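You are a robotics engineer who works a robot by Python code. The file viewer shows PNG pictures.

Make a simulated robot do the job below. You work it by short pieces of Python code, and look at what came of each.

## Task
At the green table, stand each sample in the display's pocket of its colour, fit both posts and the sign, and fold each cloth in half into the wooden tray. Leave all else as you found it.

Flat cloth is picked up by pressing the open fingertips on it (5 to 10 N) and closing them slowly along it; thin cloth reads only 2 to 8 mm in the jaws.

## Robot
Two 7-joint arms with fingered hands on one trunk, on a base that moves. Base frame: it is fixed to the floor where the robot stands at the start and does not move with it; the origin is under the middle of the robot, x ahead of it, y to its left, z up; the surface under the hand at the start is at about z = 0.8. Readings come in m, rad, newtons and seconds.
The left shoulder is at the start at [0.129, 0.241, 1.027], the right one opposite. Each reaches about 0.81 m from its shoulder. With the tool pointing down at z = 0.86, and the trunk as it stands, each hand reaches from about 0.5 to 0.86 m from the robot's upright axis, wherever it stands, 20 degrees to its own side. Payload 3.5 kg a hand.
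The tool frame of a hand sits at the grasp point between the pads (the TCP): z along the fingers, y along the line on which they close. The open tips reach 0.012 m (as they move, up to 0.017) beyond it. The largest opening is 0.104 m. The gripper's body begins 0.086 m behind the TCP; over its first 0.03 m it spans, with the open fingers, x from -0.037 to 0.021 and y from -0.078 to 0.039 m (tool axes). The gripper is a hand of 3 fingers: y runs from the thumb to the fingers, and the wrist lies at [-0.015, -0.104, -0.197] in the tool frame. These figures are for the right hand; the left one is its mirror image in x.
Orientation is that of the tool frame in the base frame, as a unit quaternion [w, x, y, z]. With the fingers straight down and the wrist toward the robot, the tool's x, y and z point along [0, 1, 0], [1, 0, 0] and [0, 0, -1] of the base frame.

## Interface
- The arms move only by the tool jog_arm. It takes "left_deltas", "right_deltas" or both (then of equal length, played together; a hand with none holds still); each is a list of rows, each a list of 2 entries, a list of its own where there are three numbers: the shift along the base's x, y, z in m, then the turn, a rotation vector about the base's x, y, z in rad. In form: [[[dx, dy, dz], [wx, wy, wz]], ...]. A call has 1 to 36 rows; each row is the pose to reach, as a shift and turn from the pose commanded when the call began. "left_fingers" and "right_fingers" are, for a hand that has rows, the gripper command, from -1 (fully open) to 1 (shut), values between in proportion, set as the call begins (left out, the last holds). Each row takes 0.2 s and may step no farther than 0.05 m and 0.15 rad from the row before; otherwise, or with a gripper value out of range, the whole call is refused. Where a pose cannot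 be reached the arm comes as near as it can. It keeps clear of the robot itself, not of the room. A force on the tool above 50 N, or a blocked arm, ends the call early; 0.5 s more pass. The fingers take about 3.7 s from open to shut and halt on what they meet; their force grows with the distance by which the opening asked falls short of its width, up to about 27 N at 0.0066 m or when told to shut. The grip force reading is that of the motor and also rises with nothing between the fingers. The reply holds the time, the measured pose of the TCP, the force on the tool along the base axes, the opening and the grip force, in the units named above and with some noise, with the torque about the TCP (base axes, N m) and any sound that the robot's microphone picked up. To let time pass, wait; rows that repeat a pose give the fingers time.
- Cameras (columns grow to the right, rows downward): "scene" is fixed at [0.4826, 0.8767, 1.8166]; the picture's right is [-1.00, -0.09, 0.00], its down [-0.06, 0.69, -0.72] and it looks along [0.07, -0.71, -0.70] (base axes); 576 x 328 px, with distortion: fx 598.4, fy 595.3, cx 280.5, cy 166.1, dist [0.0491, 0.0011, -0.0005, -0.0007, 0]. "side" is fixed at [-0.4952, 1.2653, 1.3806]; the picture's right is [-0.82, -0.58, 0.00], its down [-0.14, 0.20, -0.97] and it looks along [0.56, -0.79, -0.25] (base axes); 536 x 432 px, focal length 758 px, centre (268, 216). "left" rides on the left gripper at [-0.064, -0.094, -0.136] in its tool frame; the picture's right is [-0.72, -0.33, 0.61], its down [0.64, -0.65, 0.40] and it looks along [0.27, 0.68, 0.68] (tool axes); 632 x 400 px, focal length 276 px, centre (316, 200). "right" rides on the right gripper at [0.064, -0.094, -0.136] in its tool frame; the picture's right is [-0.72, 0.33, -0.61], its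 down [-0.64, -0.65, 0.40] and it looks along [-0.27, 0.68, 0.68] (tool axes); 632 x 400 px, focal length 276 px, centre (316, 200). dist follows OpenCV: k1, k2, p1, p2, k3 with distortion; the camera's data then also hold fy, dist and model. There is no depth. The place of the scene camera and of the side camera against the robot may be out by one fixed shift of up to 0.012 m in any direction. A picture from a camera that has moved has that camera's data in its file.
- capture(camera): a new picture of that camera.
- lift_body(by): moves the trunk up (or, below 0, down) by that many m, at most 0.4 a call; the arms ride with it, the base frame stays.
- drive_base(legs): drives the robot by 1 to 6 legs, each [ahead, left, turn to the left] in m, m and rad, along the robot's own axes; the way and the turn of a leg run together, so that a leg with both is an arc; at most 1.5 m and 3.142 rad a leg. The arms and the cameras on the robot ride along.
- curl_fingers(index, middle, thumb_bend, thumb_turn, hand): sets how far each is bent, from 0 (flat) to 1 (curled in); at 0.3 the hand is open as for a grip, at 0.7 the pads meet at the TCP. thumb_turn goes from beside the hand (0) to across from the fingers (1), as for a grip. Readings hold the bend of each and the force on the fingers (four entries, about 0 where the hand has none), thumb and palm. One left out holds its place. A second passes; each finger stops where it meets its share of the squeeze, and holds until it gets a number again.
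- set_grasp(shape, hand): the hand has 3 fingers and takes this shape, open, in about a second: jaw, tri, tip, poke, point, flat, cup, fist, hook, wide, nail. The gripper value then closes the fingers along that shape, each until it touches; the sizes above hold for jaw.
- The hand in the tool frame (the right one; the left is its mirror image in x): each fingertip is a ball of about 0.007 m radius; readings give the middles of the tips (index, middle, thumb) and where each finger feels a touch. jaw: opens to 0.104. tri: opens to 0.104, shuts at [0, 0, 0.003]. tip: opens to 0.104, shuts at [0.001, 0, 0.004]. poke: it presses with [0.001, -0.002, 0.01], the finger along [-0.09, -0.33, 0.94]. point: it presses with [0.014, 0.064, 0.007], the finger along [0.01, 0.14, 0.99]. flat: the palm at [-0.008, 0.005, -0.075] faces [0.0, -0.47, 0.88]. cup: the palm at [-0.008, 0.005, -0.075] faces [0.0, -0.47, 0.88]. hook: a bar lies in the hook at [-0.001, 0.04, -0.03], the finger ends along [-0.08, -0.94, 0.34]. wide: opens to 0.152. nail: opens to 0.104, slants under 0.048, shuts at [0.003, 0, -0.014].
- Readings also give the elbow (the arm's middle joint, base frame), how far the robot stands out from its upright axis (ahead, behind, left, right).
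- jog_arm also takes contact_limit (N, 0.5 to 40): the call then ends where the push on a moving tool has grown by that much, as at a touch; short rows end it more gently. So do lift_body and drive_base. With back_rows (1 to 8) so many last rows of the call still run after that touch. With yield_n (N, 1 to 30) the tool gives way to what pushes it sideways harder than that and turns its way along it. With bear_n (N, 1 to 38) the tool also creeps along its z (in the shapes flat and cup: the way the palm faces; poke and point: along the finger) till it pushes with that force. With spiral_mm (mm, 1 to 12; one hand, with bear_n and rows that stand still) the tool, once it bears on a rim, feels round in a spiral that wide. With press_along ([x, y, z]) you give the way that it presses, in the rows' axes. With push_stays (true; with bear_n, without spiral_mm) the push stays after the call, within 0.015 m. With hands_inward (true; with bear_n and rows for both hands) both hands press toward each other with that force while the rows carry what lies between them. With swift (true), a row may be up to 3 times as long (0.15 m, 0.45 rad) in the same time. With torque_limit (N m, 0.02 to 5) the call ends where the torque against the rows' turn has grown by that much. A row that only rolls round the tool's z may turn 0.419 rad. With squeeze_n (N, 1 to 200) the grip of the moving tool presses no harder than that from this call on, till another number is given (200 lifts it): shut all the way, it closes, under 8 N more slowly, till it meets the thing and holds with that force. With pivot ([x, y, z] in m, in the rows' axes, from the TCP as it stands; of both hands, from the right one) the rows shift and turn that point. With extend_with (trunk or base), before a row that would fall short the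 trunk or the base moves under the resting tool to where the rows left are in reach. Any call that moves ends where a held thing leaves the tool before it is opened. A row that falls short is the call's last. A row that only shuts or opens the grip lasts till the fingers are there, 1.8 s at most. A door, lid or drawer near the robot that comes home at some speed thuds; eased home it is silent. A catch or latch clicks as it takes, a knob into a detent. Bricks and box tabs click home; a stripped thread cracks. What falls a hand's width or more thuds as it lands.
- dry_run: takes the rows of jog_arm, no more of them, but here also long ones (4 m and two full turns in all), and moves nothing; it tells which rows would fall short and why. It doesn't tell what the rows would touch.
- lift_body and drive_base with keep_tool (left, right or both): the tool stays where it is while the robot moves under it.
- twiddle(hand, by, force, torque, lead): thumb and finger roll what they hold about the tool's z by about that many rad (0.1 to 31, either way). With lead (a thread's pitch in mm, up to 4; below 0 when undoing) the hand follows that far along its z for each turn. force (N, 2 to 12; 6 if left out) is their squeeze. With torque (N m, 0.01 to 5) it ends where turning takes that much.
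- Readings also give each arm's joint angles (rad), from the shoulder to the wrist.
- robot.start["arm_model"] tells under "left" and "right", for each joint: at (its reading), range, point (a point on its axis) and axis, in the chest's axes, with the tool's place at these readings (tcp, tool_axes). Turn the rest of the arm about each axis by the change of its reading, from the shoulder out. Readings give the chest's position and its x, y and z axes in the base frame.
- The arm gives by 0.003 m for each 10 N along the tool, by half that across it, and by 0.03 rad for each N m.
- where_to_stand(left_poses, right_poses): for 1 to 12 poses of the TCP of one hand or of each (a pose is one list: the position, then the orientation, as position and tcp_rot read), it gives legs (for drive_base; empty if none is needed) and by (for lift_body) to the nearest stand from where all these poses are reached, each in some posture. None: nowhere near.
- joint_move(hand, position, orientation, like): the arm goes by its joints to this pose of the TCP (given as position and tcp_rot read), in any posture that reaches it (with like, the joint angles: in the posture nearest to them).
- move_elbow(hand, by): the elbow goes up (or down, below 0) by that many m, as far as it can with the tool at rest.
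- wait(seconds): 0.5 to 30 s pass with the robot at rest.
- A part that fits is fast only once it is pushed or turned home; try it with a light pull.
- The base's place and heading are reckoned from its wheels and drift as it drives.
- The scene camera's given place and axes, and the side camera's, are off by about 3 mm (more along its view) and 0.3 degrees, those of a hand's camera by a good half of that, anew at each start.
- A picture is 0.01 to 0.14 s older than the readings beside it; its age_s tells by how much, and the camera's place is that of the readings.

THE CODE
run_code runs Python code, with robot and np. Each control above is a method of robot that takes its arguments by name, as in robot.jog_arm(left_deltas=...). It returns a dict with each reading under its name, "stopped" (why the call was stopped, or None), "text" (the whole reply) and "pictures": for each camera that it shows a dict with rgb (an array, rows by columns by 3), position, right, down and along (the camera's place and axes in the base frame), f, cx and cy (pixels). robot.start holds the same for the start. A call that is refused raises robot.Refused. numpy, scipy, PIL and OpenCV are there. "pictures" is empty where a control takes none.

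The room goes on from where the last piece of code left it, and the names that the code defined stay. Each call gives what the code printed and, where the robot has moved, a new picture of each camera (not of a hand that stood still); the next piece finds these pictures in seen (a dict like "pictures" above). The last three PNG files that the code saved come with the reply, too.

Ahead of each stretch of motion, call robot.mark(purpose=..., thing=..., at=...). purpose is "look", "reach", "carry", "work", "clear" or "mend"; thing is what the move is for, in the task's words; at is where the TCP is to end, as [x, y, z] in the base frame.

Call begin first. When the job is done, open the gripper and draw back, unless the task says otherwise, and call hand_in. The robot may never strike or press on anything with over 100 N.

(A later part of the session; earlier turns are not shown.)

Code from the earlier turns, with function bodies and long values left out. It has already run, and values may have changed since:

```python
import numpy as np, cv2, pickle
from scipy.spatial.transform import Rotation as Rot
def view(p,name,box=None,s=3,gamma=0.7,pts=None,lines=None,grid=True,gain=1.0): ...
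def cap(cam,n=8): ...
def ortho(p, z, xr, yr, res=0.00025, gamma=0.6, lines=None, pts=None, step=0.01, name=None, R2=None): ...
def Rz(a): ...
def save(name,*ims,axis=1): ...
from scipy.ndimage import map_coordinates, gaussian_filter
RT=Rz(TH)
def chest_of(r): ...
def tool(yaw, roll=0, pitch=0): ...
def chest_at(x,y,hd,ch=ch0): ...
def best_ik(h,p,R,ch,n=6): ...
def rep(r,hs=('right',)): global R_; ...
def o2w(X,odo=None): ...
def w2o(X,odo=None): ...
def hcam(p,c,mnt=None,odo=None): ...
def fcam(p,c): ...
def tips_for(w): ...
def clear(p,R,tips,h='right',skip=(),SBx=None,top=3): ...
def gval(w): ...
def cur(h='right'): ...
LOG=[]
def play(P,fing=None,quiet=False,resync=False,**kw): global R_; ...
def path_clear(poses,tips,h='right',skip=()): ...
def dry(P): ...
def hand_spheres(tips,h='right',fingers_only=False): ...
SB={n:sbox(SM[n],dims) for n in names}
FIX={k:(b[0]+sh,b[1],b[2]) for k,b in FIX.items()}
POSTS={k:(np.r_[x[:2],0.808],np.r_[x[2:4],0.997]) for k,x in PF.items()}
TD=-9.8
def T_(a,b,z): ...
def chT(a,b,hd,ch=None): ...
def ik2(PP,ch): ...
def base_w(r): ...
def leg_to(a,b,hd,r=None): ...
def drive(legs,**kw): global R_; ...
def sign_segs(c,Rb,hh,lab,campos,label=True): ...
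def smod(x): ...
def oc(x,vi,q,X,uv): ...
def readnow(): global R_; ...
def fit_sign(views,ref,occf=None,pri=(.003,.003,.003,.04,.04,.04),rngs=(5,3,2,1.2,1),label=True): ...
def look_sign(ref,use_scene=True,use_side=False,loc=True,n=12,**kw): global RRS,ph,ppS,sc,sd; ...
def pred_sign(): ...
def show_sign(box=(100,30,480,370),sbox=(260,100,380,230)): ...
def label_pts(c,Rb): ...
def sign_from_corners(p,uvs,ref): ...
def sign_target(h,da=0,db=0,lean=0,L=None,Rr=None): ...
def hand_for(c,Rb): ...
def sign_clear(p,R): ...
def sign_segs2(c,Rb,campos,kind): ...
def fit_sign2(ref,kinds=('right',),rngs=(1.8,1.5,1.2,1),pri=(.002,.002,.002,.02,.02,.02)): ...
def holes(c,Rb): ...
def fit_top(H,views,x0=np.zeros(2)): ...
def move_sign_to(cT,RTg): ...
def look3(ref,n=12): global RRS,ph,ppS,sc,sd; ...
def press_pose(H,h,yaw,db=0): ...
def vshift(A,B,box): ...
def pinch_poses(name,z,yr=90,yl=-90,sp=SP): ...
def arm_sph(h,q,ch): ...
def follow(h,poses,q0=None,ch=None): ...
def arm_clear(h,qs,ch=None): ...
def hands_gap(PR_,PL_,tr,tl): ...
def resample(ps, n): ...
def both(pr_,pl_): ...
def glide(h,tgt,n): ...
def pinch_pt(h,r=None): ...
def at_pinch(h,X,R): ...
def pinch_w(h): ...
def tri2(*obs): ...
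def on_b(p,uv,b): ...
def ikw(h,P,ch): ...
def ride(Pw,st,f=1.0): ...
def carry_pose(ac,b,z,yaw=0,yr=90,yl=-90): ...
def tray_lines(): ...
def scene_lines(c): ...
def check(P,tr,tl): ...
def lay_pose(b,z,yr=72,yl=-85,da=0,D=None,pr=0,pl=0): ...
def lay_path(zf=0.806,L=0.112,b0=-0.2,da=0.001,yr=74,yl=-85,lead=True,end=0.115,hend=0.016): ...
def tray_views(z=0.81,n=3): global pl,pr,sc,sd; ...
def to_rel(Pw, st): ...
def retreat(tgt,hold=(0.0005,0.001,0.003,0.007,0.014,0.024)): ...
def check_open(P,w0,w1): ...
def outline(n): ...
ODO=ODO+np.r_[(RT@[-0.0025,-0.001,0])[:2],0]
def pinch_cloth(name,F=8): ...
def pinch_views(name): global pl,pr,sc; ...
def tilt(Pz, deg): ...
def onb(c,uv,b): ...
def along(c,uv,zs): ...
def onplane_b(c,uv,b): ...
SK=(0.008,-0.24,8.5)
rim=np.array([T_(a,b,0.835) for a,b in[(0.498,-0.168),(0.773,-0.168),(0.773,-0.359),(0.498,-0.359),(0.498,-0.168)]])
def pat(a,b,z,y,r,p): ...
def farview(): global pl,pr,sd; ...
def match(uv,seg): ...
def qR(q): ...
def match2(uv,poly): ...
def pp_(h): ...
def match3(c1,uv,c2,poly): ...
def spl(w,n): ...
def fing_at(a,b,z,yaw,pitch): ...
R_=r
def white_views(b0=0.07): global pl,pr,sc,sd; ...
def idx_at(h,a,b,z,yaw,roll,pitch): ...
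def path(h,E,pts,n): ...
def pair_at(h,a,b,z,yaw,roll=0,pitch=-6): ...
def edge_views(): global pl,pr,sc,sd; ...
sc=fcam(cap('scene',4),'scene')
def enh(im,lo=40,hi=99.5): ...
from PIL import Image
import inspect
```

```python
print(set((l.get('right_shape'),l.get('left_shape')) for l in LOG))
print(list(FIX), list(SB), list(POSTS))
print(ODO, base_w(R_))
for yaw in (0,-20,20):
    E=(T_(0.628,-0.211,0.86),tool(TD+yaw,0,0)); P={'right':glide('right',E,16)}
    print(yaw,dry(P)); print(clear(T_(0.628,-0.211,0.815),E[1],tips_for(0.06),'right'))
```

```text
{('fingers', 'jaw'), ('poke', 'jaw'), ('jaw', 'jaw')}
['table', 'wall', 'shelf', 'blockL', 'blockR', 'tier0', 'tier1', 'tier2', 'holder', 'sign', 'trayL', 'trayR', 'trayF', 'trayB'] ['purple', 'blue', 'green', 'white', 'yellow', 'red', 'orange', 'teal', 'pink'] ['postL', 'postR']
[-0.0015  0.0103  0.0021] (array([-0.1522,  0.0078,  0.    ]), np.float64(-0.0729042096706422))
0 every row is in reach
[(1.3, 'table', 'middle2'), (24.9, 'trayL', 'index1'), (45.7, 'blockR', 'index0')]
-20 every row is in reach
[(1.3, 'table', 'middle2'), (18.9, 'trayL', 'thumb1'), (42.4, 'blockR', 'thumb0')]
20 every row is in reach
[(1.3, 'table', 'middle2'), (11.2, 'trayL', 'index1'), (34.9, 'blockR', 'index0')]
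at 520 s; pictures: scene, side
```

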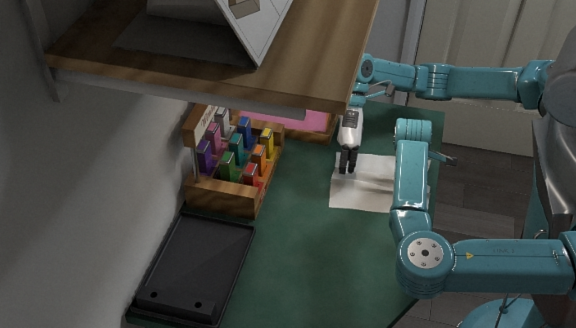

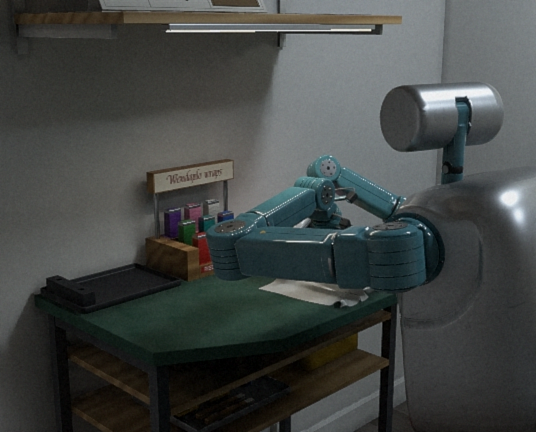

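```python
E=(T_(0.622,-0.213,0.872),tool(TD+0,0,0))
P={'right':path('right',E,[(0.47,-0.125,0.878),(0.55,-0.19,0.892)],16)}
print(dry(P))
tr=tips_for(0.06)
print(path_clear(P['right'],tr,skip=('table',)))
qs=follow('right',P['right']); print(max(e for q,e in qs),qs[-1][0].round(2),arm_clear('right',qs))
print([round(hands_gap(x,cur('left'),tr,tips_for(0.03)*[-1,1,1]),3) for x in P['right']])
# forearm against the left hand
sl_,_=hand_spheres(tips_for(0.03)*[-1,1,1],'left'); pL,RL=cur('left'); XL=pL+sl_[:,:3]@RL.T
ch=chest_of(R_); sa_=arm_sph('left',np.array(R_['left_joint angles']),ch); XLa=np.r_[XL,o2w(sa_[:,:3])]; rl=np.r_[sl_[:,3],sa_[:,3]]
print([round(float((np.linalg.norm(o2w(arm_sph('right',q,ch)[:,:3])[:,None]-XLa[None],axis=2)-arm_sph('right',q,ch)[:,3][:,None]-rl[None]).min()),3) for q,e in qs])
print(np.round([np.linalg.norm(Rot.from_matrix(b[1]@a[1].T).as_rotvec()) for a,b in zip(P['right'][:-1],P['right'][1:])],3))
```

```text
every row is in reach
((29.5, 'blockR', 'index2'), 10)
4.0309703843549554e-05 [ 1.59  0.49 -0.8   1.14  0.72 -1.43  0.49] (57, 'table', 0)
[np.float64(0.085), np.float64(0.09), np.float64(0.098), np.float64(0.107), np.float64(0.115), np.float64(0.122), np.float64(0.127), np.float64(0.131), np.float64(0.136), np.float64(0.143), np.float64(0.152), np.float64(0.163), np.float64(0.175), np.float64(0.187), np.float64(0.196), np.float64(0.199)]
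[0.102, 0.109, 0.12, 0.131, 0.143, 0.154, 0.161, 0.166, 0.169, 0.169, 0.167, 0.163, 0.158, 0.152, 0.148, 0.146]
[0.052 0.08  0.104 0.123 0.137 0.147 0.151 0.151 0.147 0.137 0.123 0.104 0.08  0.052 0.018]
at 520 s; pictures: scene, side
```

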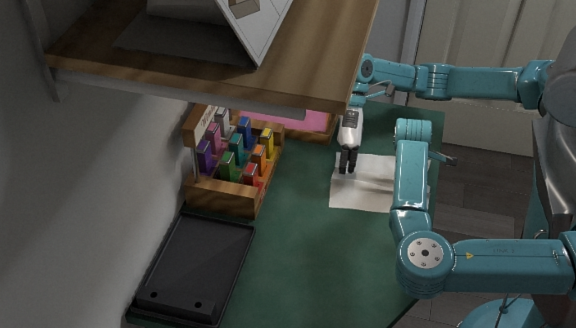

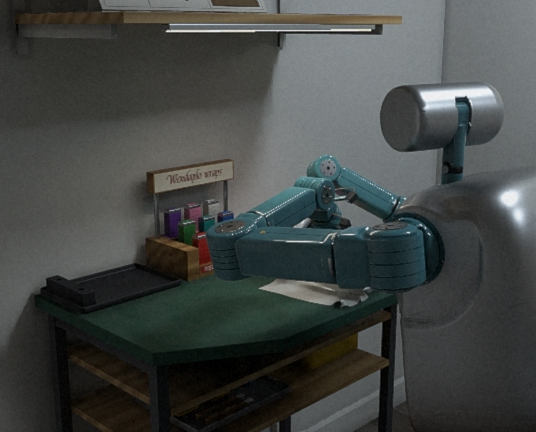

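```python
robot.mark(purpose='mend',thing='pink cloth',at=list(E[0]))
r=robot.set_grasp(shape='tip',hand='right'); rep(r); print(r['right_fingertips'])
P={'right':path('right',E,[(0.47,-0.128,0.878),(0.55,-0.195,0.892)],18)}
r=play(P,{'right':gval(0.052)},resync=True); print(r['right_fingertips'])
pr=hcam(cap('right',3),'right')
save('a.png',ortho(pr,0.81,(0.47,0.80),(-0.39,-0.14),res=0.0003,R2=RT,step=0.01))
save('b.png',view(pr,None,(0,0,632,400),s=2.5,gamma=0.6))
```

```text
t 520.5 stopped None
right p [0.4106, -0.1524, 0.8455] F [0.5, 0.4, -0.3] M [-0.04, 0.09, 0.04] w 0.0963 gf 0.0 bend [0.31, 0.9, 0.35, 0.98] ff [0.1, 0.0, 0.0, 0.0, 0.0, 0.0]
[[0.0007, 0.0574, 0.0027], [-0.0084, -0.0027, -0.0419], [0.0, -0.057, 0.0018]]
right err mm [ 0.1 -0.4  0.1] deg [-0.01 -0.16 -0.06]
t 524.6 stopped None
right p [0.5776, -0.3263, 0.8721] F [0.3, 0.0, -0.3] M [-0.04, 0.0, 0.02] w 0.0516 gf 0.1 bend [0.49, 0.93, 0.5, 1.0] ff [0.0, 0.0, 0.1, 0.0, 0.1, 0.1]
right joints allow a turn about the tool's z of: [1.047, -0.873]
[[0.0, 0.0323, 0.004], [-0.0091, -0.0034, -0.0478], [-0.0003, -0.0335, 0.0027]]
at 525 s; pictures: scene, right, side, a.png, b.png
```

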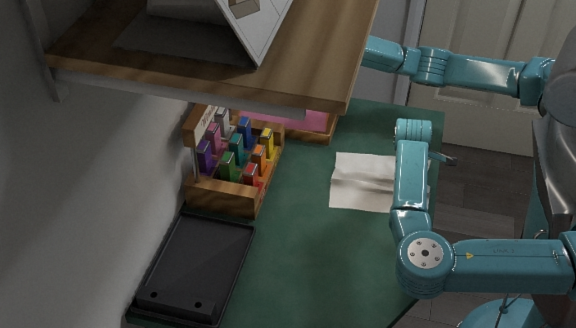

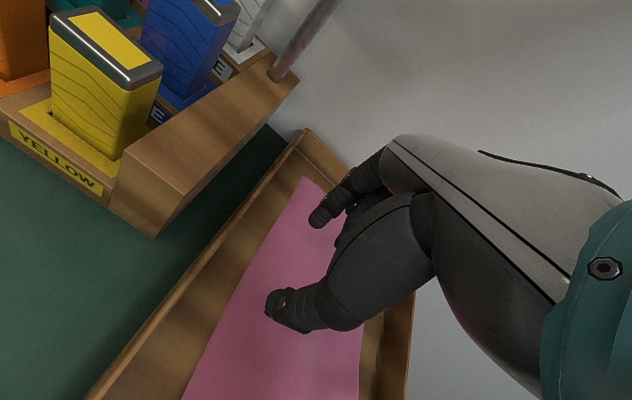

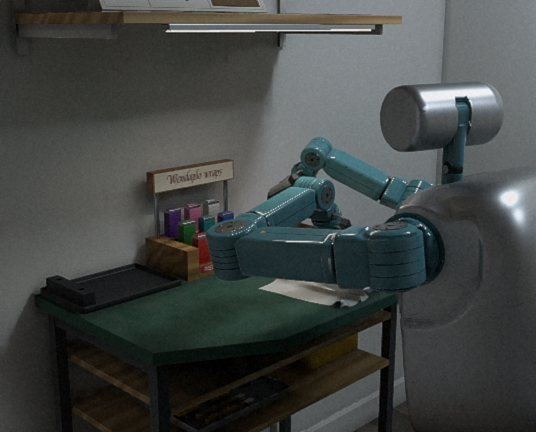

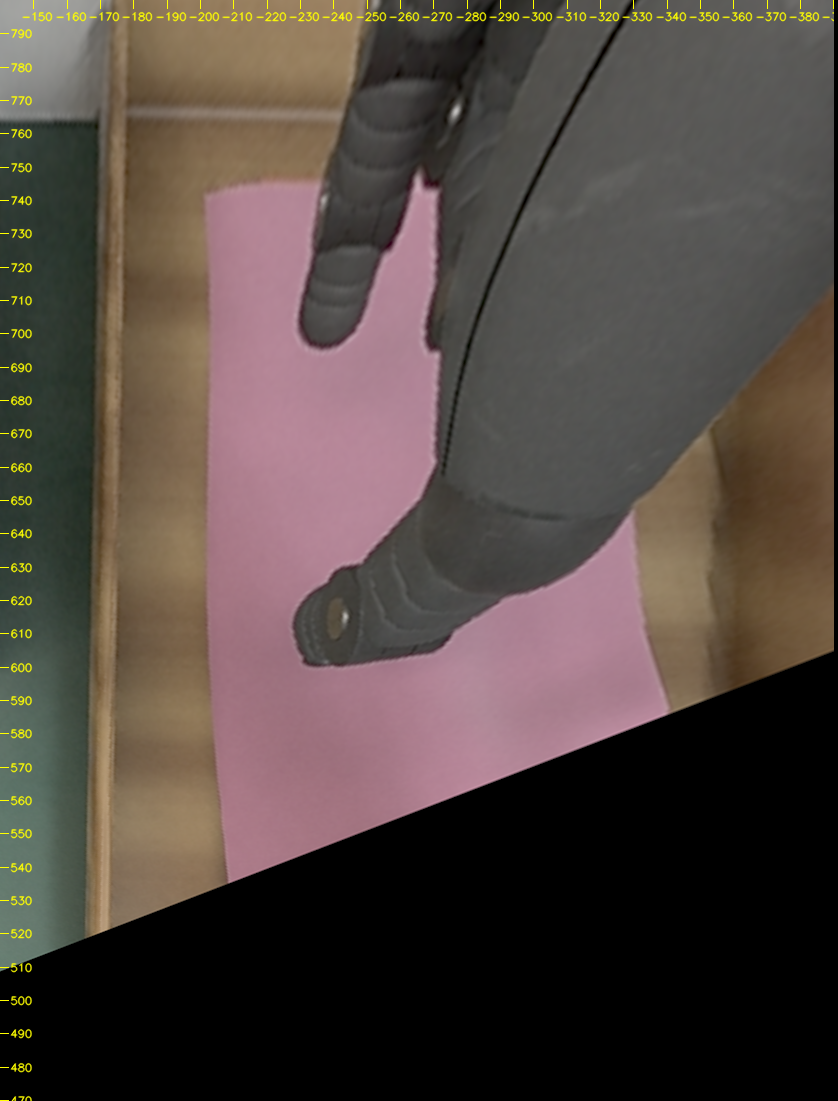

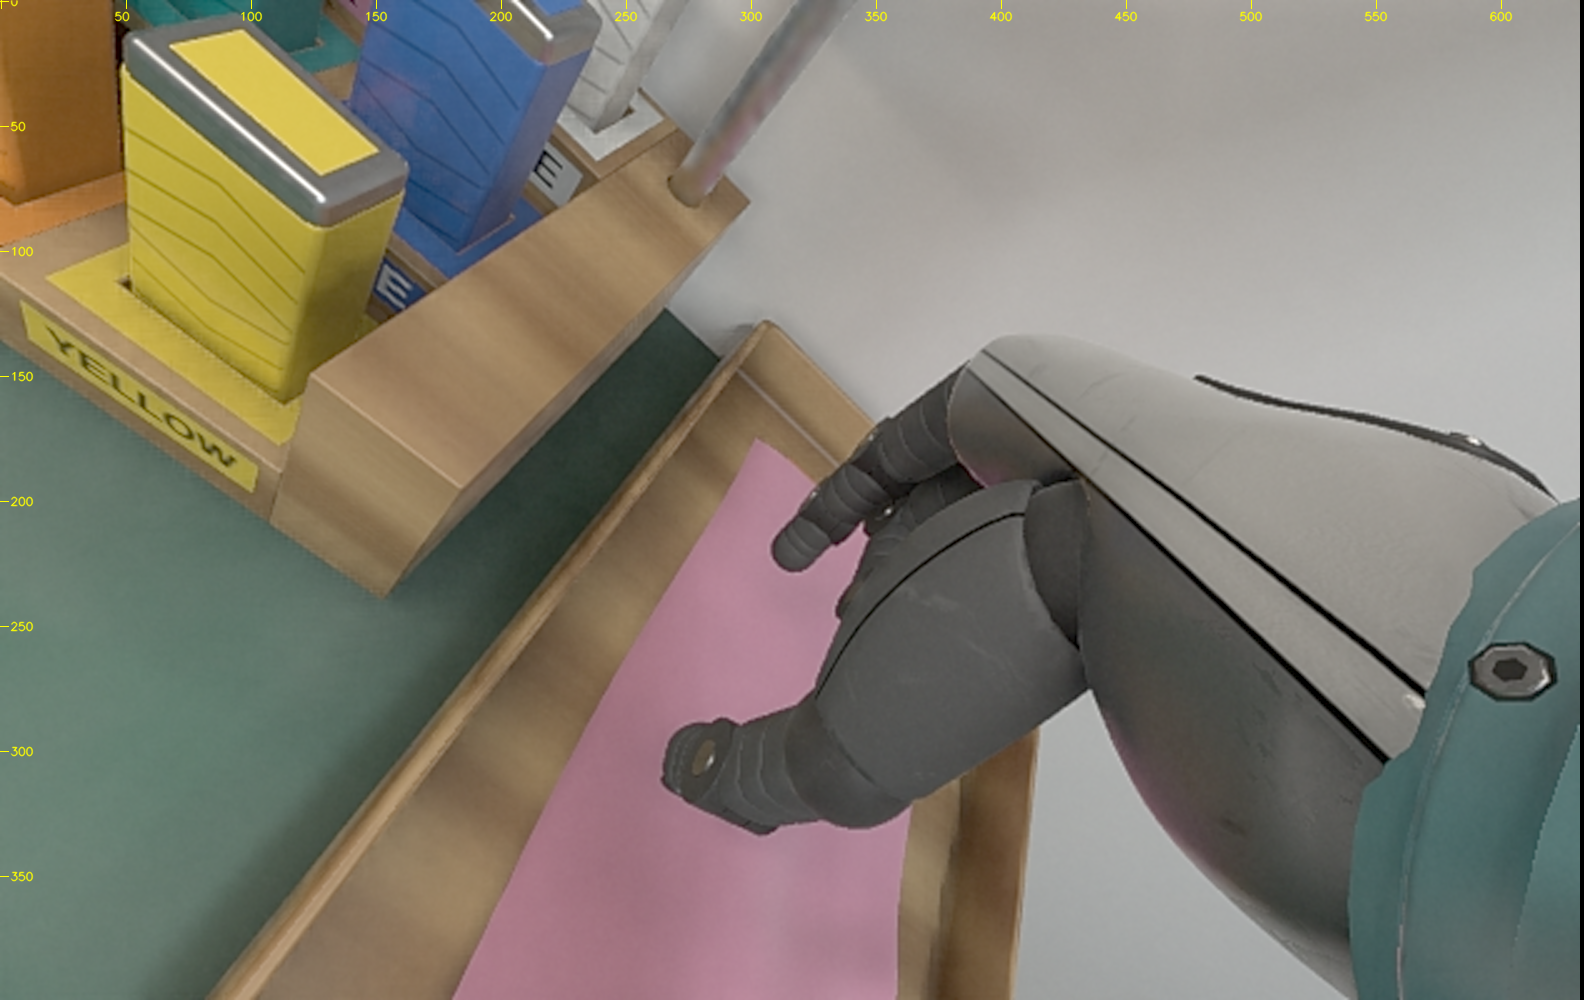

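```python
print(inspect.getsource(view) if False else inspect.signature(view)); print(type(rim), np.array(rim).shape if not isinstance(rim,dict) else rim.keys())
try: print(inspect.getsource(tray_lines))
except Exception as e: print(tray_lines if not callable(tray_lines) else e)
print(np.round(np.array(rim)@RT,4))
print(FIX['blockR'])
save('a.png',ortho(pr,0.835,(0.50,0.80),(-0.39,-0.13),res=0.0003,R2=RT,step=0.01),ortho(pr,0.875,(0.58,0.80),(-0.20,-0.08),res=0.0003,R2=RT,step=0.01))
save('b.png',Image.fromarray(enh(ortho(pr,0.81,(0.52,0.76),(-0.35,-0.19),res=0.00025,R2=RT,step=0.01),60).astype(np.uint8)))
```

```text
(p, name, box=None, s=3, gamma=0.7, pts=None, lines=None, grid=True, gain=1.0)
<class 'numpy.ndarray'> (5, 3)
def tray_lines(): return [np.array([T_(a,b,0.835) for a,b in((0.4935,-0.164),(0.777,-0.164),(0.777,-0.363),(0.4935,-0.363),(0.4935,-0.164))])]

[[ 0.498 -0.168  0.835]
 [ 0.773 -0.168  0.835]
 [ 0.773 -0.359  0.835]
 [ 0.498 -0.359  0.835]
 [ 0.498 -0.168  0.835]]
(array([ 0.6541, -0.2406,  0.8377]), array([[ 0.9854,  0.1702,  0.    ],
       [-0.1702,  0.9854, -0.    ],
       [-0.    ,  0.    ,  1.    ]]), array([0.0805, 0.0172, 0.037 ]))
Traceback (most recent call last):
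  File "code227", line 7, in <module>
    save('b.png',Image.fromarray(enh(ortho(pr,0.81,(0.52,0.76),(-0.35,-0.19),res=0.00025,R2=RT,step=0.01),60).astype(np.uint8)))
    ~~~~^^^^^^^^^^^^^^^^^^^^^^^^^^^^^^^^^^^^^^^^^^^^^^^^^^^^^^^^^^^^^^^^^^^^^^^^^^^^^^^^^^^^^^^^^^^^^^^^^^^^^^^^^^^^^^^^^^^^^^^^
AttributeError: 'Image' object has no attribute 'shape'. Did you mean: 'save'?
at 525 s; pictures: a.png
```

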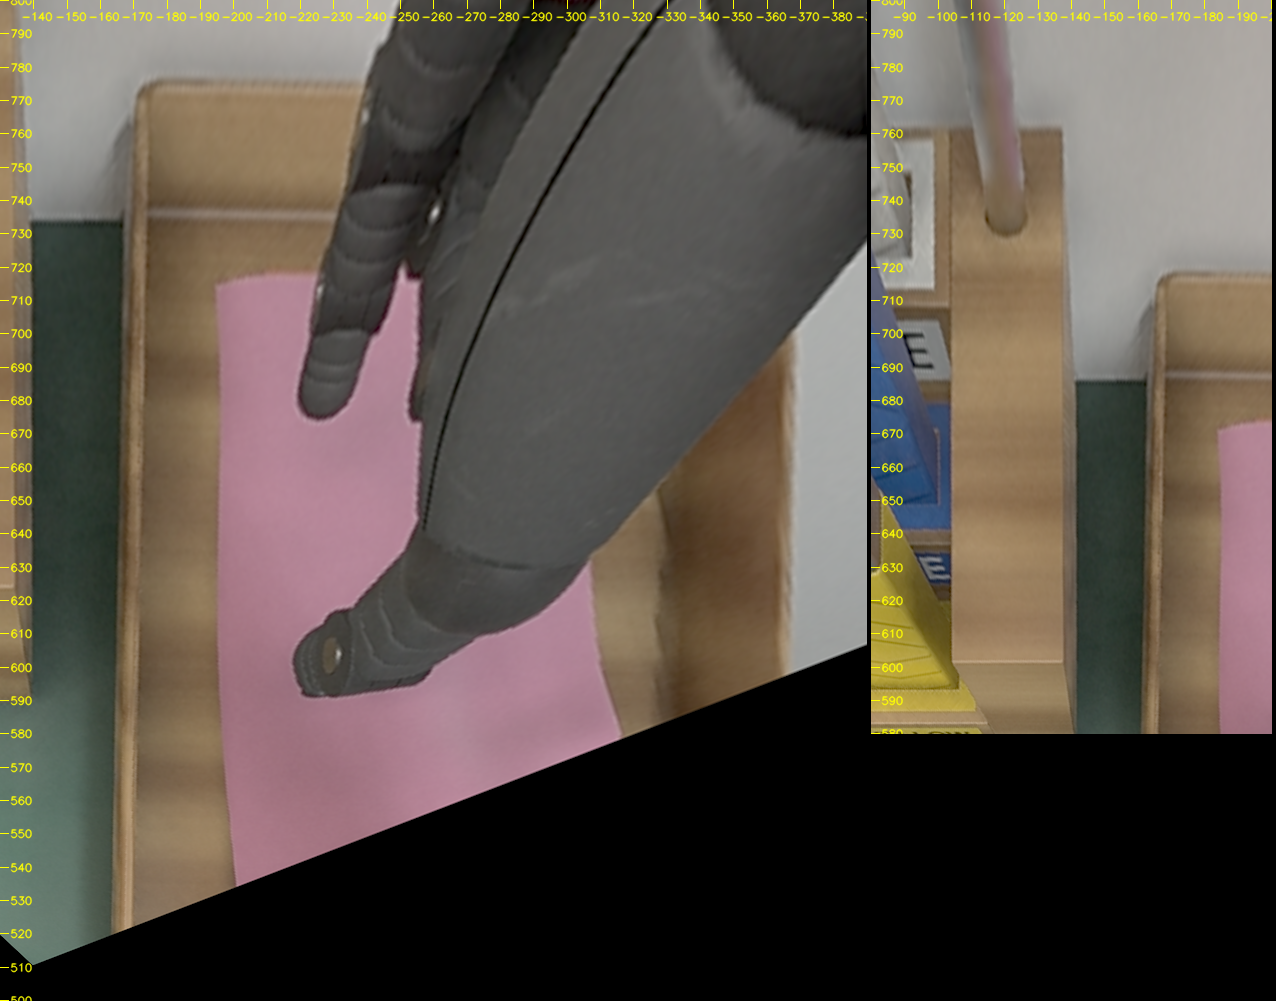

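```python
ODO[:2]+=T_(0.003,-0.0035,0)[:2]
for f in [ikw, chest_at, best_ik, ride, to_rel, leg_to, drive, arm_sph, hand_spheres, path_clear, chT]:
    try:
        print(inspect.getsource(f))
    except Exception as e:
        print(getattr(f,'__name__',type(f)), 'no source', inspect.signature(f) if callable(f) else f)
print(SK, tool(TD,20,0).T@RT)
s_,lab_=hand_spheres(tips_for(0.05),'right'); print([(l,tuple(np.round(x,3))) for l,x in zip(lab_,s_.tolist()) if not l.startswith(('index','middle','thumb'))])
```

```text
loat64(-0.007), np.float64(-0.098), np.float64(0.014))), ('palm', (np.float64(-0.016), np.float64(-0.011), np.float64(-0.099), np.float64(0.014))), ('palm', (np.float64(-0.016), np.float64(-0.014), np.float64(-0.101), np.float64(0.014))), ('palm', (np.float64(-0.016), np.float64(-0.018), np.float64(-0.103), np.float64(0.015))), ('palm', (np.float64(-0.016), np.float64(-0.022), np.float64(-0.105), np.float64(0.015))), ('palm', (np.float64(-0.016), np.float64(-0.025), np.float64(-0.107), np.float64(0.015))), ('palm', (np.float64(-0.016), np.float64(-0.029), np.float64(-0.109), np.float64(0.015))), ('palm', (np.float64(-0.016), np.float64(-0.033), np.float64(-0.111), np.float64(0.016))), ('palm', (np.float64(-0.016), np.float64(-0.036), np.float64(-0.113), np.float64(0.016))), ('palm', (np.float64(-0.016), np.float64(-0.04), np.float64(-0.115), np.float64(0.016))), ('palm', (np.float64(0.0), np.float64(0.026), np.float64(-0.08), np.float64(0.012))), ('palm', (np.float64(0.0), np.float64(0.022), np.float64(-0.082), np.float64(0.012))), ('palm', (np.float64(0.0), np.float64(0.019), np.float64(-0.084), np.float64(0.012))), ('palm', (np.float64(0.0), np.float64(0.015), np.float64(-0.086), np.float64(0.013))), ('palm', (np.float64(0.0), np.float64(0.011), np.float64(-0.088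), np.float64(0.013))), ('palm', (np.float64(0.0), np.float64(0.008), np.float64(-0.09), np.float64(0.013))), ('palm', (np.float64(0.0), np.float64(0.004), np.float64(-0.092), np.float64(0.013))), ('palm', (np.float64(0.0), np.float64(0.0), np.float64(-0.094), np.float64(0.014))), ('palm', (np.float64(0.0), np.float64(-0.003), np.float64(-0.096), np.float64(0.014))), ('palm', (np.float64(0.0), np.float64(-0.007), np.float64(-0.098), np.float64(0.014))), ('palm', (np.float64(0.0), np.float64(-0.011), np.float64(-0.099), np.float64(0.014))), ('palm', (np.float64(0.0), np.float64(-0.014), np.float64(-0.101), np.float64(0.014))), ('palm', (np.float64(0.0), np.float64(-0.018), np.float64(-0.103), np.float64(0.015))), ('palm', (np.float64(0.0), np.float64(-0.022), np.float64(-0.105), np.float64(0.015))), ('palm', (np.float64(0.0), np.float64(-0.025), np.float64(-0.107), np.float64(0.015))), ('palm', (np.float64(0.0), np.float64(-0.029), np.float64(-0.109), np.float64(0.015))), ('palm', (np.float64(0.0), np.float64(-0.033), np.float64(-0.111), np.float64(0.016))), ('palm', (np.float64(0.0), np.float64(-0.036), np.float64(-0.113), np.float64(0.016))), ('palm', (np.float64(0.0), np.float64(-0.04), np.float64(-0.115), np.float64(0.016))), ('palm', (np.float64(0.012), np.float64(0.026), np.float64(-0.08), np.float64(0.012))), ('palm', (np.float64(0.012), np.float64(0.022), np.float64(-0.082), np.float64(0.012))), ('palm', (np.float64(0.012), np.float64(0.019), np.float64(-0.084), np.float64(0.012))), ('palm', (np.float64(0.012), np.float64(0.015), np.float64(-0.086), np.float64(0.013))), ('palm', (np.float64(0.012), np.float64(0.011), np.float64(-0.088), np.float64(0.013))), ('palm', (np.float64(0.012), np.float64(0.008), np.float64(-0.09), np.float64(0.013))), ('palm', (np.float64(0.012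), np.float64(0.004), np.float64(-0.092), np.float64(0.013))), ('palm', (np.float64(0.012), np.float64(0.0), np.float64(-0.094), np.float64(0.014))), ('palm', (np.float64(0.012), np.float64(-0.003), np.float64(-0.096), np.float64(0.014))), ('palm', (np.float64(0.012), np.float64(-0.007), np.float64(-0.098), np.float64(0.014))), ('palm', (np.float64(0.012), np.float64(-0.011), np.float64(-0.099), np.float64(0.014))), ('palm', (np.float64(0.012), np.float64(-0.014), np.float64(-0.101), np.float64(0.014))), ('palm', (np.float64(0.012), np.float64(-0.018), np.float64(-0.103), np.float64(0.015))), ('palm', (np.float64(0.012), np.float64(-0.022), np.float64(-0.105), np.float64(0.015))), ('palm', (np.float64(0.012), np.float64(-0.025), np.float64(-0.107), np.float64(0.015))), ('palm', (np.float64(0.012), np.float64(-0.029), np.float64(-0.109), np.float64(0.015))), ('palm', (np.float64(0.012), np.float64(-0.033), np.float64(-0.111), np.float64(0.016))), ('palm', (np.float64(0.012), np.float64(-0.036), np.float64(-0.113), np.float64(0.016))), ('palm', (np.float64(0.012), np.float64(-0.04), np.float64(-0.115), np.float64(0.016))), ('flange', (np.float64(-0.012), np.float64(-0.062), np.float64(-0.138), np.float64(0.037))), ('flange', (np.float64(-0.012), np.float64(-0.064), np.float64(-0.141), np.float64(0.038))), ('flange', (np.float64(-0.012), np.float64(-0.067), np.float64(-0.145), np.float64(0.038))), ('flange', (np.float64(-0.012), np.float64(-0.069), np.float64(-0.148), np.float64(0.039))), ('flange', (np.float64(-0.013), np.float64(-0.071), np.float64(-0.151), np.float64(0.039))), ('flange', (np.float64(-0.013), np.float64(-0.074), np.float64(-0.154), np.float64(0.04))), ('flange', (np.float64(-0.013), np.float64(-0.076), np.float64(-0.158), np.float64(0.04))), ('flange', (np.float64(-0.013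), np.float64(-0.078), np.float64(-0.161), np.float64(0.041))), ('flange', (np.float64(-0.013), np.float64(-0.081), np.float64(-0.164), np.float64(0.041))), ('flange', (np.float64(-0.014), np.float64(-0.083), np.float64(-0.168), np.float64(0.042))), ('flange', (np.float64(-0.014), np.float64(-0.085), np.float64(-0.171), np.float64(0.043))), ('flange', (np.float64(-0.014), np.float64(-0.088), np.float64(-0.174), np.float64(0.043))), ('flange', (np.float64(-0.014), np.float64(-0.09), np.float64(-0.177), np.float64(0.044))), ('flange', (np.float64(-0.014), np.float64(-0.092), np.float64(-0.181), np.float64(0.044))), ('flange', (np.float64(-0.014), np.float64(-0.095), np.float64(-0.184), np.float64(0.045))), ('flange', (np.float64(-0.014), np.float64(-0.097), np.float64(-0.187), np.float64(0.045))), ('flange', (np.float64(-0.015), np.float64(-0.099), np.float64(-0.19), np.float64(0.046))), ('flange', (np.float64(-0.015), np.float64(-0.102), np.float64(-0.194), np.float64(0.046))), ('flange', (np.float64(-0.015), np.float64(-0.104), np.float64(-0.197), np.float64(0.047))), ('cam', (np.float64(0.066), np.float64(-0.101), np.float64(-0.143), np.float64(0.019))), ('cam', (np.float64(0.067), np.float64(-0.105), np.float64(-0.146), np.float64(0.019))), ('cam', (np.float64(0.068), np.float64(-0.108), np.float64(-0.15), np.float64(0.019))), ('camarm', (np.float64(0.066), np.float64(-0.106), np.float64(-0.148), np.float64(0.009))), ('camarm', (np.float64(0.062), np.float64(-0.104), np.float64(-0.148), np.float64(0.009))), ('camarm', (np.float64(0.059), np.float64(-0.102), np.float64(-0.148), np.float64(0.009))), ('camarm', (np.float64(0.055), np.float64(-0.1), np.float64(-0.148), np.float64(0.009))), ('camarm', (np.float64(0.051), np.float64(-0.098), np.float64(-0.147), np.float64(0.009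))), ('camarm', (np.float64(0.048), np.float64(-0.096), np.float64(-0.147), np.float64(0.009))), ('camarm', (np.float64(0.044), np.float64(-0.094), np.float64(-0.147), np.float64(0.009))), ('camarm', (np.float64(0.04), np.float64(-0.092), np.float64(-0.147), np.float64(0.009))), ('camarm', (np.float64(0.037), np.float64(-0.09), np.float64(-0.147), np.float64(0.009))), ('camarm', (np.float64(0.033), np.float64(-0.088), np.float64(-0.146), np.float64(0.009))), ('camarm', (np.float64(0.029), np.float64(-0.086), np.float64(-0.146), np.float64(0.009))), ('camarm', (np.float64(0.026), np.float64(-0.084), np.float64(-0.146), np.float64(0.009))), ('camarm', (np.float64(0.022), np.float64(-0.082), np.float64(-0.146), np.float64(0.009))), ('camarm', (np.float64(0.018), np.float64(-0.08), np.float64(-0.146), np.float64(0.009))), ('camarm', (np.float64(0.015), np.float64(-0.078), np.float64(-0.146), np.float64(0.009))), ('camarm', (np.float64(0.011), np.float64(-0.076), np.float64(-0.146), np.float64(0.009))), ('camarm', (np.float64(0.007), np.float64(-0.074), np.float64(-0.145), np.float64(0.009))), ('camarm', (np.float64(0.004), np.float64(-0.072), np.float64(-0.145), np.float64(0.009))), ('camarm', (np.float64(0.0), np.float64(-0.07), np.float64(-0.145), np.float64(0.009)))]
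at 525 s; pictures: none, as the robot has not moved
```

```python
print(SK); print((RT.T@tool(TD,20,0)).round(2))
```

```text
(0.008, -0.24, 8.5)
[[-0.    1.   -0.  ]
 [ 0.94  0.   -0.34]
 [-0.34  0.   -0.94]]
at 525 s; pictures: none, as the robot has not moved
```

```python
def tips_tip(w,h='right'):
    t=np.array([[0,w/2+0.007,0.004],[-0.009,-0.003,-0.045],[0,-w/2-0.007,0.0027]]); return t*([1,1,1] if h=='right' else [-1,1,1])
gT=np.array([0,-0.0005,0.0033])
def tp_(a,b,z,yaw,roll,pitch=0): 
    R=tool(TD+yaw,roll,pitch); return (T_(a,b,z)-R@gT,R)
def all_sph(h,Pq,w,q=None,ch=None):
    s,_=hand_spheres(tips_tip(w,h),h); X=np.c_[Pq[0]+s[:,:3]@Pq[1].T,s[:,3]]
    if q is not None:
        sa=arm_sph(h,q,ch); X=np.r_[X,np.c_[o2w(sa[:,:3]),sa[:,3]]]
    return X
def gap2(A,B): return float((np.linalg.norm(A[:,None,:3]-B[None,:,:3],axis=2)-A[:,3][:,None]-B[:,3][None]).min())
for rr,rl_ in [(-20,20),(-30,15),(-30,25),(-40,15),(-40,25),(-45,10)]:
    out=[]
    for (aR,aL,w) in[(0.706,0.551,0.052),(0.681,0.576,0.003)]:
        A=tp_(aR,-0.208,0.815,0,rr); B=tp_(aL,-0.212,0.815,5,rl_)
        out.append((round(gap2(all_sph('right',A,w),all_sph('left',B,w))*1000),clear(*B,tips_tip(w,'left'),'left',skip=('table',),top=1)[0],clear(*A,tips_tip(w),'right',skip=('table',),top=1)[0]))
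    print(rr,rl_,out)
```

```text
-20 20 [(51, (5.3, 'trayF', 'thumb1'), (17.6, 'trayB', 'index1')), (21, (9.6, 'trayL', 'middle0'), (31.1, 'trayL', 'index1'))]
-30 15 [(53, (5.5, 'trayF', 'thumb1'), (17.6, 'trayB', 'index1')), (22, (12.5, 'trayL', 'middle0'), (32.7, 'trayL', 'index2'))]
-30 25 [(59, (4.9, 'trayF', 'thumb1'), (17.6, 'trayB', 'index1')), (25, (6.4, 'trayL', 'middle0'), (32.7, 'trayL', 'index2'))]
-40 15 [(59, (5.5, 'trayF', 'thumb1'), (17.4, 'trayB', 'index1')), (25, (12.5, 'trayL', 'middle0'), (32.6, 'trayL', 'index2'))]
-40 25 [(60, (4.9, 'trayF', 'thumb1'), (17.4, 'trayB', 'index1')), (29, (6.4, 'trayL', 'middle0'), (32.6, 'trayL', 'index2'))]
-45 10 [(59, (5.7, 'trayF', 'thumb1'), (17.3, 'trayB', 'index1')), (25, (15.5, 'trayL', 'middle0'), (32.5, 'trayL', 'index2'))]
at 525 s; pictures: none, as the robot has not moved
```

```python
def ch_stand(st):
    X,h=base_w(R_); ch=chest_of(R_); dR=Rz(np.radians(st[2]+TD)-h)
    cw=o2w(ch[0]); cn=T_(st[0],st[1],0)+dR@(cw-X)
    return (w2o(cn),dR@ch[1])
def seq(rr,rl_,yr=0,yl=5):
    R_s=[tp_(0.706,-0.208,0.87,yr,rr),tp_(0.706,-0.208,0.815,yr,rr),tp_(0.681,-0.208,0.815,yr,rr),tp_(0.681,-0.25,0.895,yr,rr),tp_(0.681,-0.355,0.915,yr,rr),tp_(0.681,-0.233,0.822,yr,rr)]
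    L_s=[tp_(0.553,-0.212,0.87,yl,rl_),tp_(0.553,-0.212,0.815,yl,rl_),tp_(0.578,-0.212,0.815,yl,rl_),tp_(0.578,-0.25,0.895,yl,rl_),tp_(0.578,-0.355,0.915,yl,rl_),tp_(0.578,-0.233,0.822,yl,rl_)]
    return R_s,L_s
X,h0_=base_w(R_); print((X@RT).round(3),np.degrees(h0_)-TD)
for st in [(*(X@RT)[:2],np.degrees(h0_)-TD),(-0.10,-0.15,0),(-0.10,-0.24,0),(-0.05,-0.2,0),(-0.05,-0.26,5),(-0.10,-0.15,-10),(-0.08,-0.05,-15)]:
    ch=ch_stand(st)
    for rr,rl_ in[(-25,20)]:
        Rs_,Ls_=seq(rr,rl_); qr=follow('right',Rs_,ch=ch); ql=follow('left',Ls_,q0=np.array([1.59,0.49,-0.8,1.14,0.72,-1.43,0.49]),ch=ch)
        g=[round(gap2(all_sph('right',a,0.02,qa[0],ch),all_sph('left',b,0.02,qb[0],ch))*1000) for a,b,qa,qb in zip(Rs_,Ls_,qr,ql)]
        print(np.round(st,2),rr,rl_,'err',round(max(e for q,e in qr),3),round(max(e for q,e in ql),3),g,arm_clear('right',qr,ch),arm_clear('left',ql,ch),qr[1][0].round(2),ql[1][0].round(2))
```

```text
[-0.148 -0.022  0.   ] 5.6228964771353604
[-0.15 -0.02  5.62] -25 20 err 0.031 0.235 [-22, -20, -10, -15, -41, -12] (81, 'trayR', 5) (99, 'trayF', 1) [ 1.76  0.23 -0.72  0.13  1.2  -0.92 -0.06] [ 1.72 -0.3  -1.39  0.77  0.77 -1.01  1.4 ]
[-0.1  -0.15  0.  ] -25 20 err 0.0 0.03 [29, 28, 17, 19, 15, 19] (80, 'table', 2) (36, 'table', 1) [ 1.68 -0.03 -0.65  0.37  0.85 -0.93  0.34] [ 1.38  0.04 -0.96  1.43  0.46 -1.44  1.21]
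[-0.1  -0.24  0.  ] -25 20 err 0.024 0.0 [31, 32, 17, 19, 7, 19] (83, 'trayR', 5) (21, 'table', 1) [ 1.77 -0.25 -0.96  0.13  1.08 -0.77  0.43] [ 1.31  0.27 -0.86  1.63  0.55 -1.46  1.12]
[-0.05 -0.2   0.  ] -25 20 err 0.0 0.0 [53, 53, 17, 19, 19, 19] (63, 'trayF', 2) (11, 'table', 1) [ 1.47  0.07 -0.75  0.96  0.69 -1.12  0.73] [ 1.28  0.22 -0.94  1.78  0.49 -1.58  1.28]
[-0.05 -0.26  5.  ] -25 20 err 0.0 0.0 [53, 53, 17, 19, 19, 19] (63, 'trayF', 2) (10, 'table', 1) [ 1.46  0.08 -0.77  1.01  0.62 -1.14  0.85] [ 1.27  0.25 -0.91  1.78  0.55 -1.52  1.17]
[ -0.1   -0.15 -10.  ] -25 20 err 0.069 0.0 [15, 14, 12, -15, 1, -12] (75, 'trayR', 1) (19, 'table', 1) [ 1.75 -0.29 -0.98  0.13  1.17 -0.78  0.28] [ 1.3   0.3  -0.87  1.69  0.47 -1.55  1.28]
[ -0.08  -0.05 -15.  ] -25 20 err 0.054 0.0 [-7, -7, -15, -29, -26, 5] (79, 'trayR', 5) (25, 'table', 1) [ 1.75 -0.24 -0.88  0.13  1.21 -0.84  0.08] [ 1.34  0.16 -0.94  1.6   0.38 -1.61  1.42]
at 525 s; pictures: none, as the robot has not moved
```

```python
pr=hcam(cap('right',12),'right'); sc=fcam(cap('scene',8),'scene')
o=np.array(ortho(pr,0.81,(0.52,0.76),(-0.35,-0.19),res=0.00025,R2=RT,step=0.01)).astype(float)
g=o[...,0]; m=(o[...,0]-o[...,1])>25
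lo_,hi_=np.percentile(g[m],[2,99]); e=np.clip((gaussian_filter(g,2)-lo_)/(hi_-lo_),0,1)*255
save('a.png',o.astype(np.uint8),np.dstack([e]*3).astype(np.uint8))
save('b.png',ortho(sc,0.81,(0.47,0.66),(-0.33,-0.14),res=0.00025,R2=RT,step=0.01))
```

```text
at 525 s; pictures: a.png, b.png
```

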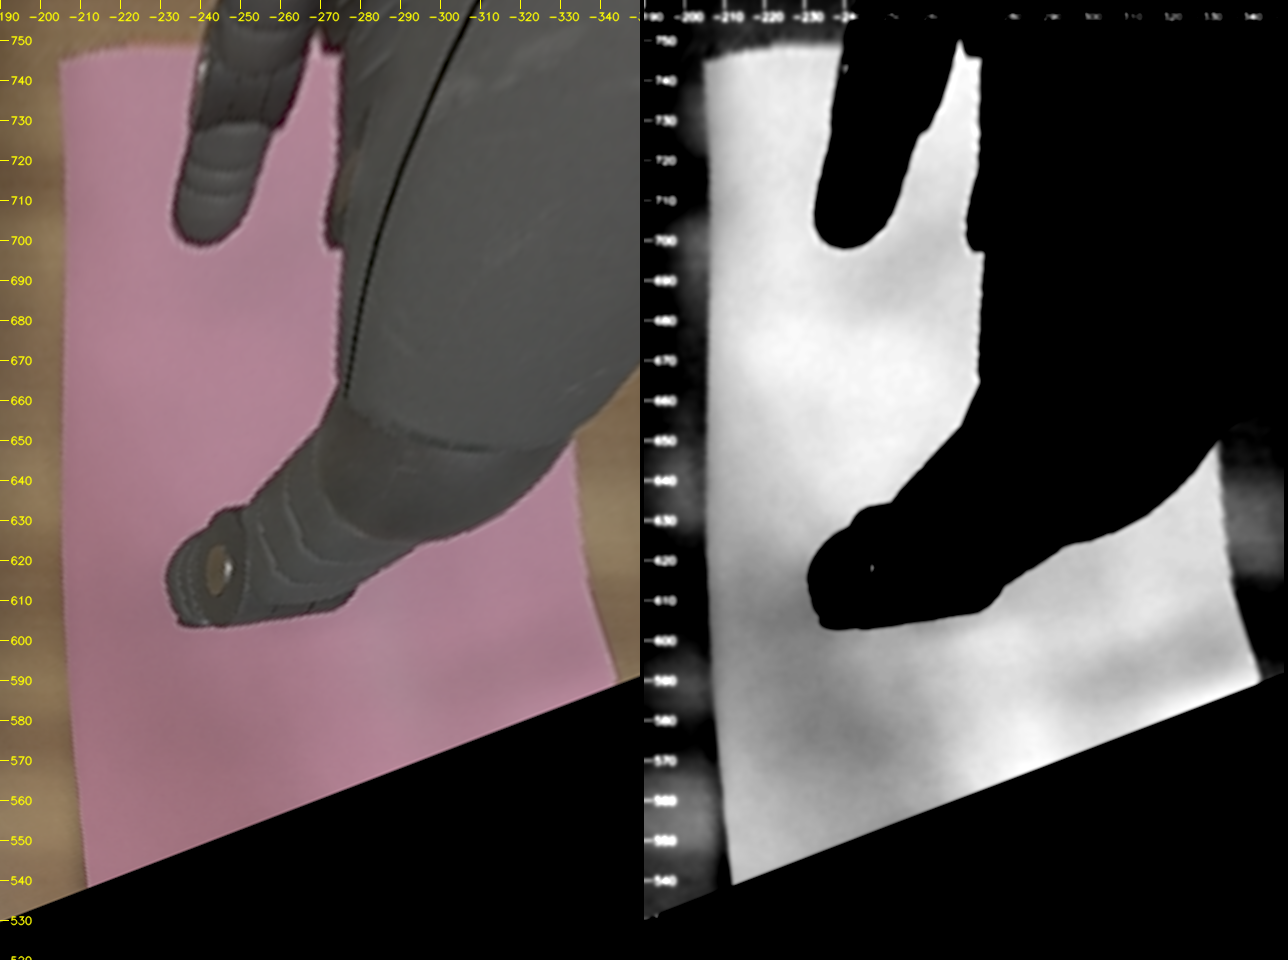

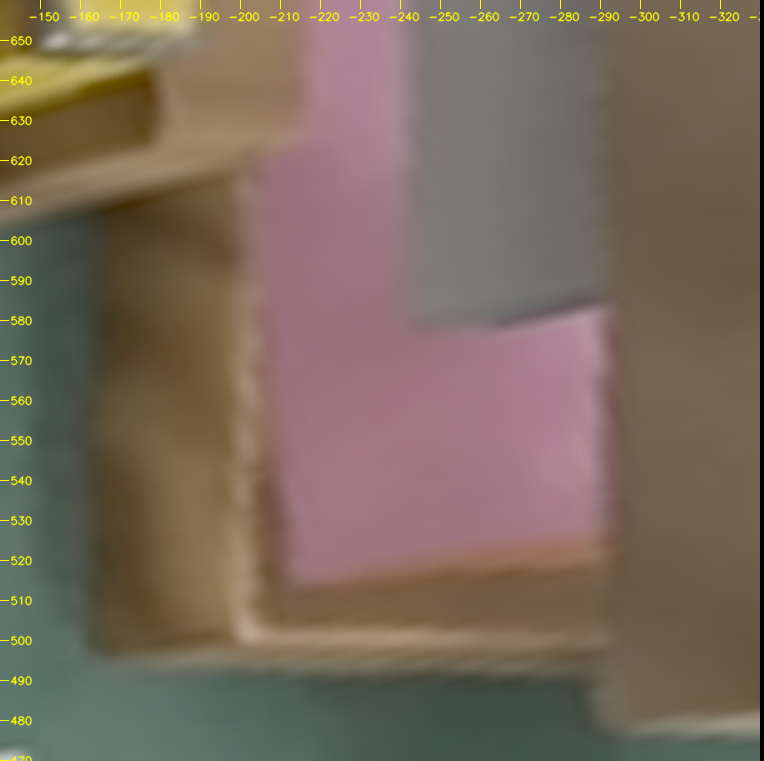

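```python
SF=(-0.06,-0.19,3.0)
ch=ch_stand(SF); Rs_,Ls_=seq(-25,12); qr=follow('right',Rs_,ch=ch); ql=follow('left',Ls_,q0=np.array([1.59,0.49,-0.8,1.14,0.72,-1.43,0.49]),ch=ch)
g=[round(gap2(all_sph('right',a,0.02,qa[0],ch),all_sph('left',b,0.02,qb[0],ch))*1000) for a,b,qa,qb in zip(Rs_,Ls_,qr,ql)]
print('err',round(max(e for q,e in qr),3),round(max(e for q,e in ql),3),g,arm_clear('right',qr,ch),arm_clear('left',ql,ch))
Lr=ride(cur('left'),SF); print('left rides to',(Lr[0]@RT).round(3), 'gap',gap2(all_sph('right',cur('right'),0.05,follow('right',[cur('right')],ch=ch)[0][0],ch),all_sph('left',Lr,0.03,np.array(R_['left_joint angles']),ch)))
print(leg_to(*SF))
```

```text
err 0.0 0.026 [45, 43, 14, 16, 16, 16] (61, 'trayF', 2) (37, 'table', 1)
left rides to [ 0.376 -0.27   0.845] gap 0.02832457936665013
[0.07540683028193569, -0.17445778216358732, -0.045778179464972216]
at 525 s; pictures: none, as the robot has not moved
```

```python
SF=(-0.055,-0.21,3.0)
ch=ch_stand(SF); Rs_,Ls_=seq(-25,14); qr=follow('right',Rs_,ch=ch); ql=follow('left',Ls_,q0=np.array([1.59,0.49,-0.8,1.14,0.72,-1.43,0.49]),ch=ch)
g=[round(gap2(all_sph('right',a,0.02,qa[0],ch),all_sph('left',b,0.02,qb[0],ch))*1000) for a,b,qa,qb in zip(Rs_,Ls_,qr,ql)]
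print('err',round(max(e for q,e in qr),3),round(max(e for q,e in ql),3),g,arm_clear('right',qr,ch),arm_clear('left',ql,ch))
Lw=tp_(0.48,-0.10,0.89,5,10); L0=to_rel(Lw,SF); print((L0[0]@RT).round(3))
P={'left':glide('left',L0,18)}; print(dry(P)); qs=follow('left',P['left']); print(max(e for q,e in qs),qs[-1][0].round(2),arm_clear('left',qs))
X,h0_=base_w(R_); s0_=np.r_[(X@RT)[:2],np.degrees(h0_)-TD]
for f in np.linspace(0,1,6):
    st=tuple(s0_+(np.array(SF)-s0_)*f); c_=ch_stand(st); Lr=ride(L0,SF,f)
    print(round(f,1),round(gap2(all_sph('right',cur('right'),0.05,follow('right',[cur('right')],ch=c_)[0][0],c_),all_sph('left',Lr,0.05,qs[-1][0],c_))*1000),clear(*Lr,tips_tip(0.052,'left'),'left',top=2))
```

```text
err 0.0 0.0 [49, 49, 15, 17, 17, 17] (61, 'trayF', 2) (28, 'table', 1)
[0.382 0.113 0.893]
every row is in reach
9.581918380871904e-05 [ 1.83  0.62 -1.31  2.12  1.02 -1.58  1.52] (130, 'table', 0)
0.0 262 [(80.6, 'table', 'index2'), (177.2, 'blockL', 'index1')]
0.2 216 [(80.6, 'table', 'index2'), (157.8, 'blockL', 'index1')]
0.4 170 [(80.6, 'table', 'index2'), (146.7, 'blockL', 'index1')]
0.6 125 [(80.6, 'table', 'index2'), (131.0, 'orange', 'index1')]
0.8 81 [(80.6, 'table', 'index2'), (111.4, 'yellow', 'index1')]
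1.0 40 [(79.1, 'trayL', 'index2'), (80.5, 'trayF', 'index2')]
at 525 s; pictures: scene, side
```

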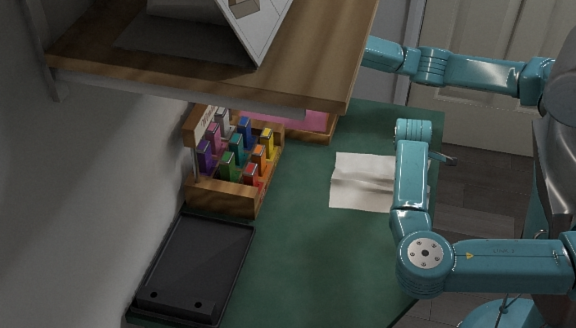

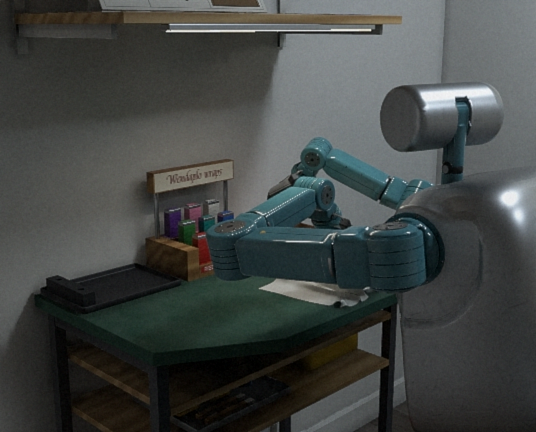

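```python
Lw=tp_(0.47,-0.08,0.89,5,10); L0=to_rel(Lw,SF)
robot.mark(purpose='mend',thing='pink cloth',at=list(Lw[0]))
r=robot.set_grasp(shape='tip',hand='left'); rep(r,('left',))
r=play({'left':glide('left',L0,18)},{'left':gval(0.052)},resync=True); print(r['left_fingertips'])
if not r['stopped']:
    r=drive([leg_to(*SF)],keep_tool='right')
    print(r['right_joint angles'],r['left_joint angles'],r['right_elbow'],r['left_elbow'])
    pr=hcam(cap('right',3),'right'); pl=hcam(cap('left',3),'left')
    save('a.png',ortho(pr,0.875,(0.58,0.80),(-0.20,-0.08),res=0.0003,R2=RT,step=0.01),ortho(pl,0.875,(0.58,0.80),(-0.20,-0.08),res=0.0003,R2=RT,step=0.01))
    save('b.png',*[ortho(c,0.81,(0.47,0.80),(-0.39,-0.14),res=0.0004,R2=RT,step=0.02) for c in(pr,pl)])
```

```text
t 525.5 stopped None
left p [0.2717, -0.1352, 0.8455] F [-0.6, -0.4, 0.5] M [0.08, -0.08, 0.03] w 0.0972 gf 0.1 bend [0.31, 0.91, 0.35, 0.99] ff [0.0, 0.2, 0.1, 0.0, 0.1, 0.0]
left err mm [ 0.   0.5 -0.2] deg [-0.15  0.03 -0.15]
t 529.8 stopped None
left p [0.3871, 0.0625, 0.893] F [-0.9, -0.9, 0.7] M [0.16, -0.07, 0.1] w 0.0516 gf 0.0 bend [0.5, 0.93, 0.51, 1.0] ff [0.0, 0.0, 0.0, 0.1, 0.0, 0.0]
left joints allow a turn about the tool's z of: [4.014, -2.269]
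[[0.0003, 0.0328, 0.0045], [0.0087, -0.0036, -0.0473], [0.0001, -0.0338, 0.003]]
t 534.6 stopped None
left p [0.4487, -0.1647, 0.893] F [-0.1, -0.9, 0.7] M [0.18, 0.05, 0.06] w 0.0516 gf 0.0 bend [0.5, 0.93, 0.51, 1.0] ff [0.0, 0.0, 0.1, 0.0, 0.1, 0.0]
right p [0.5758, -0.327, 0.8723] F [0.5, -0.6, 0.2] M [0.07, 0.07, 0.04] w 0.0516 gf 0.1 bend [0.49, 0.93, 0.5, 1.0] ff [0.0, 0.1, 0.0, 0.1, 0.0, 0.0]
base (a,b,hd) [-0.0599 -0.2138  0.    ] 3.33
[1.574, 0.136, -0.944, 1.381, 0.543, -1.695, 0.915] [1.813, 0.7, -1.283, 2.187, 1.033, -1.583, 1.497] [0.296, -0.508, 0.952] [0.331, 0.165, 1.019]
at 535 s; pictures: scene, left, side, a.png, b.png
```

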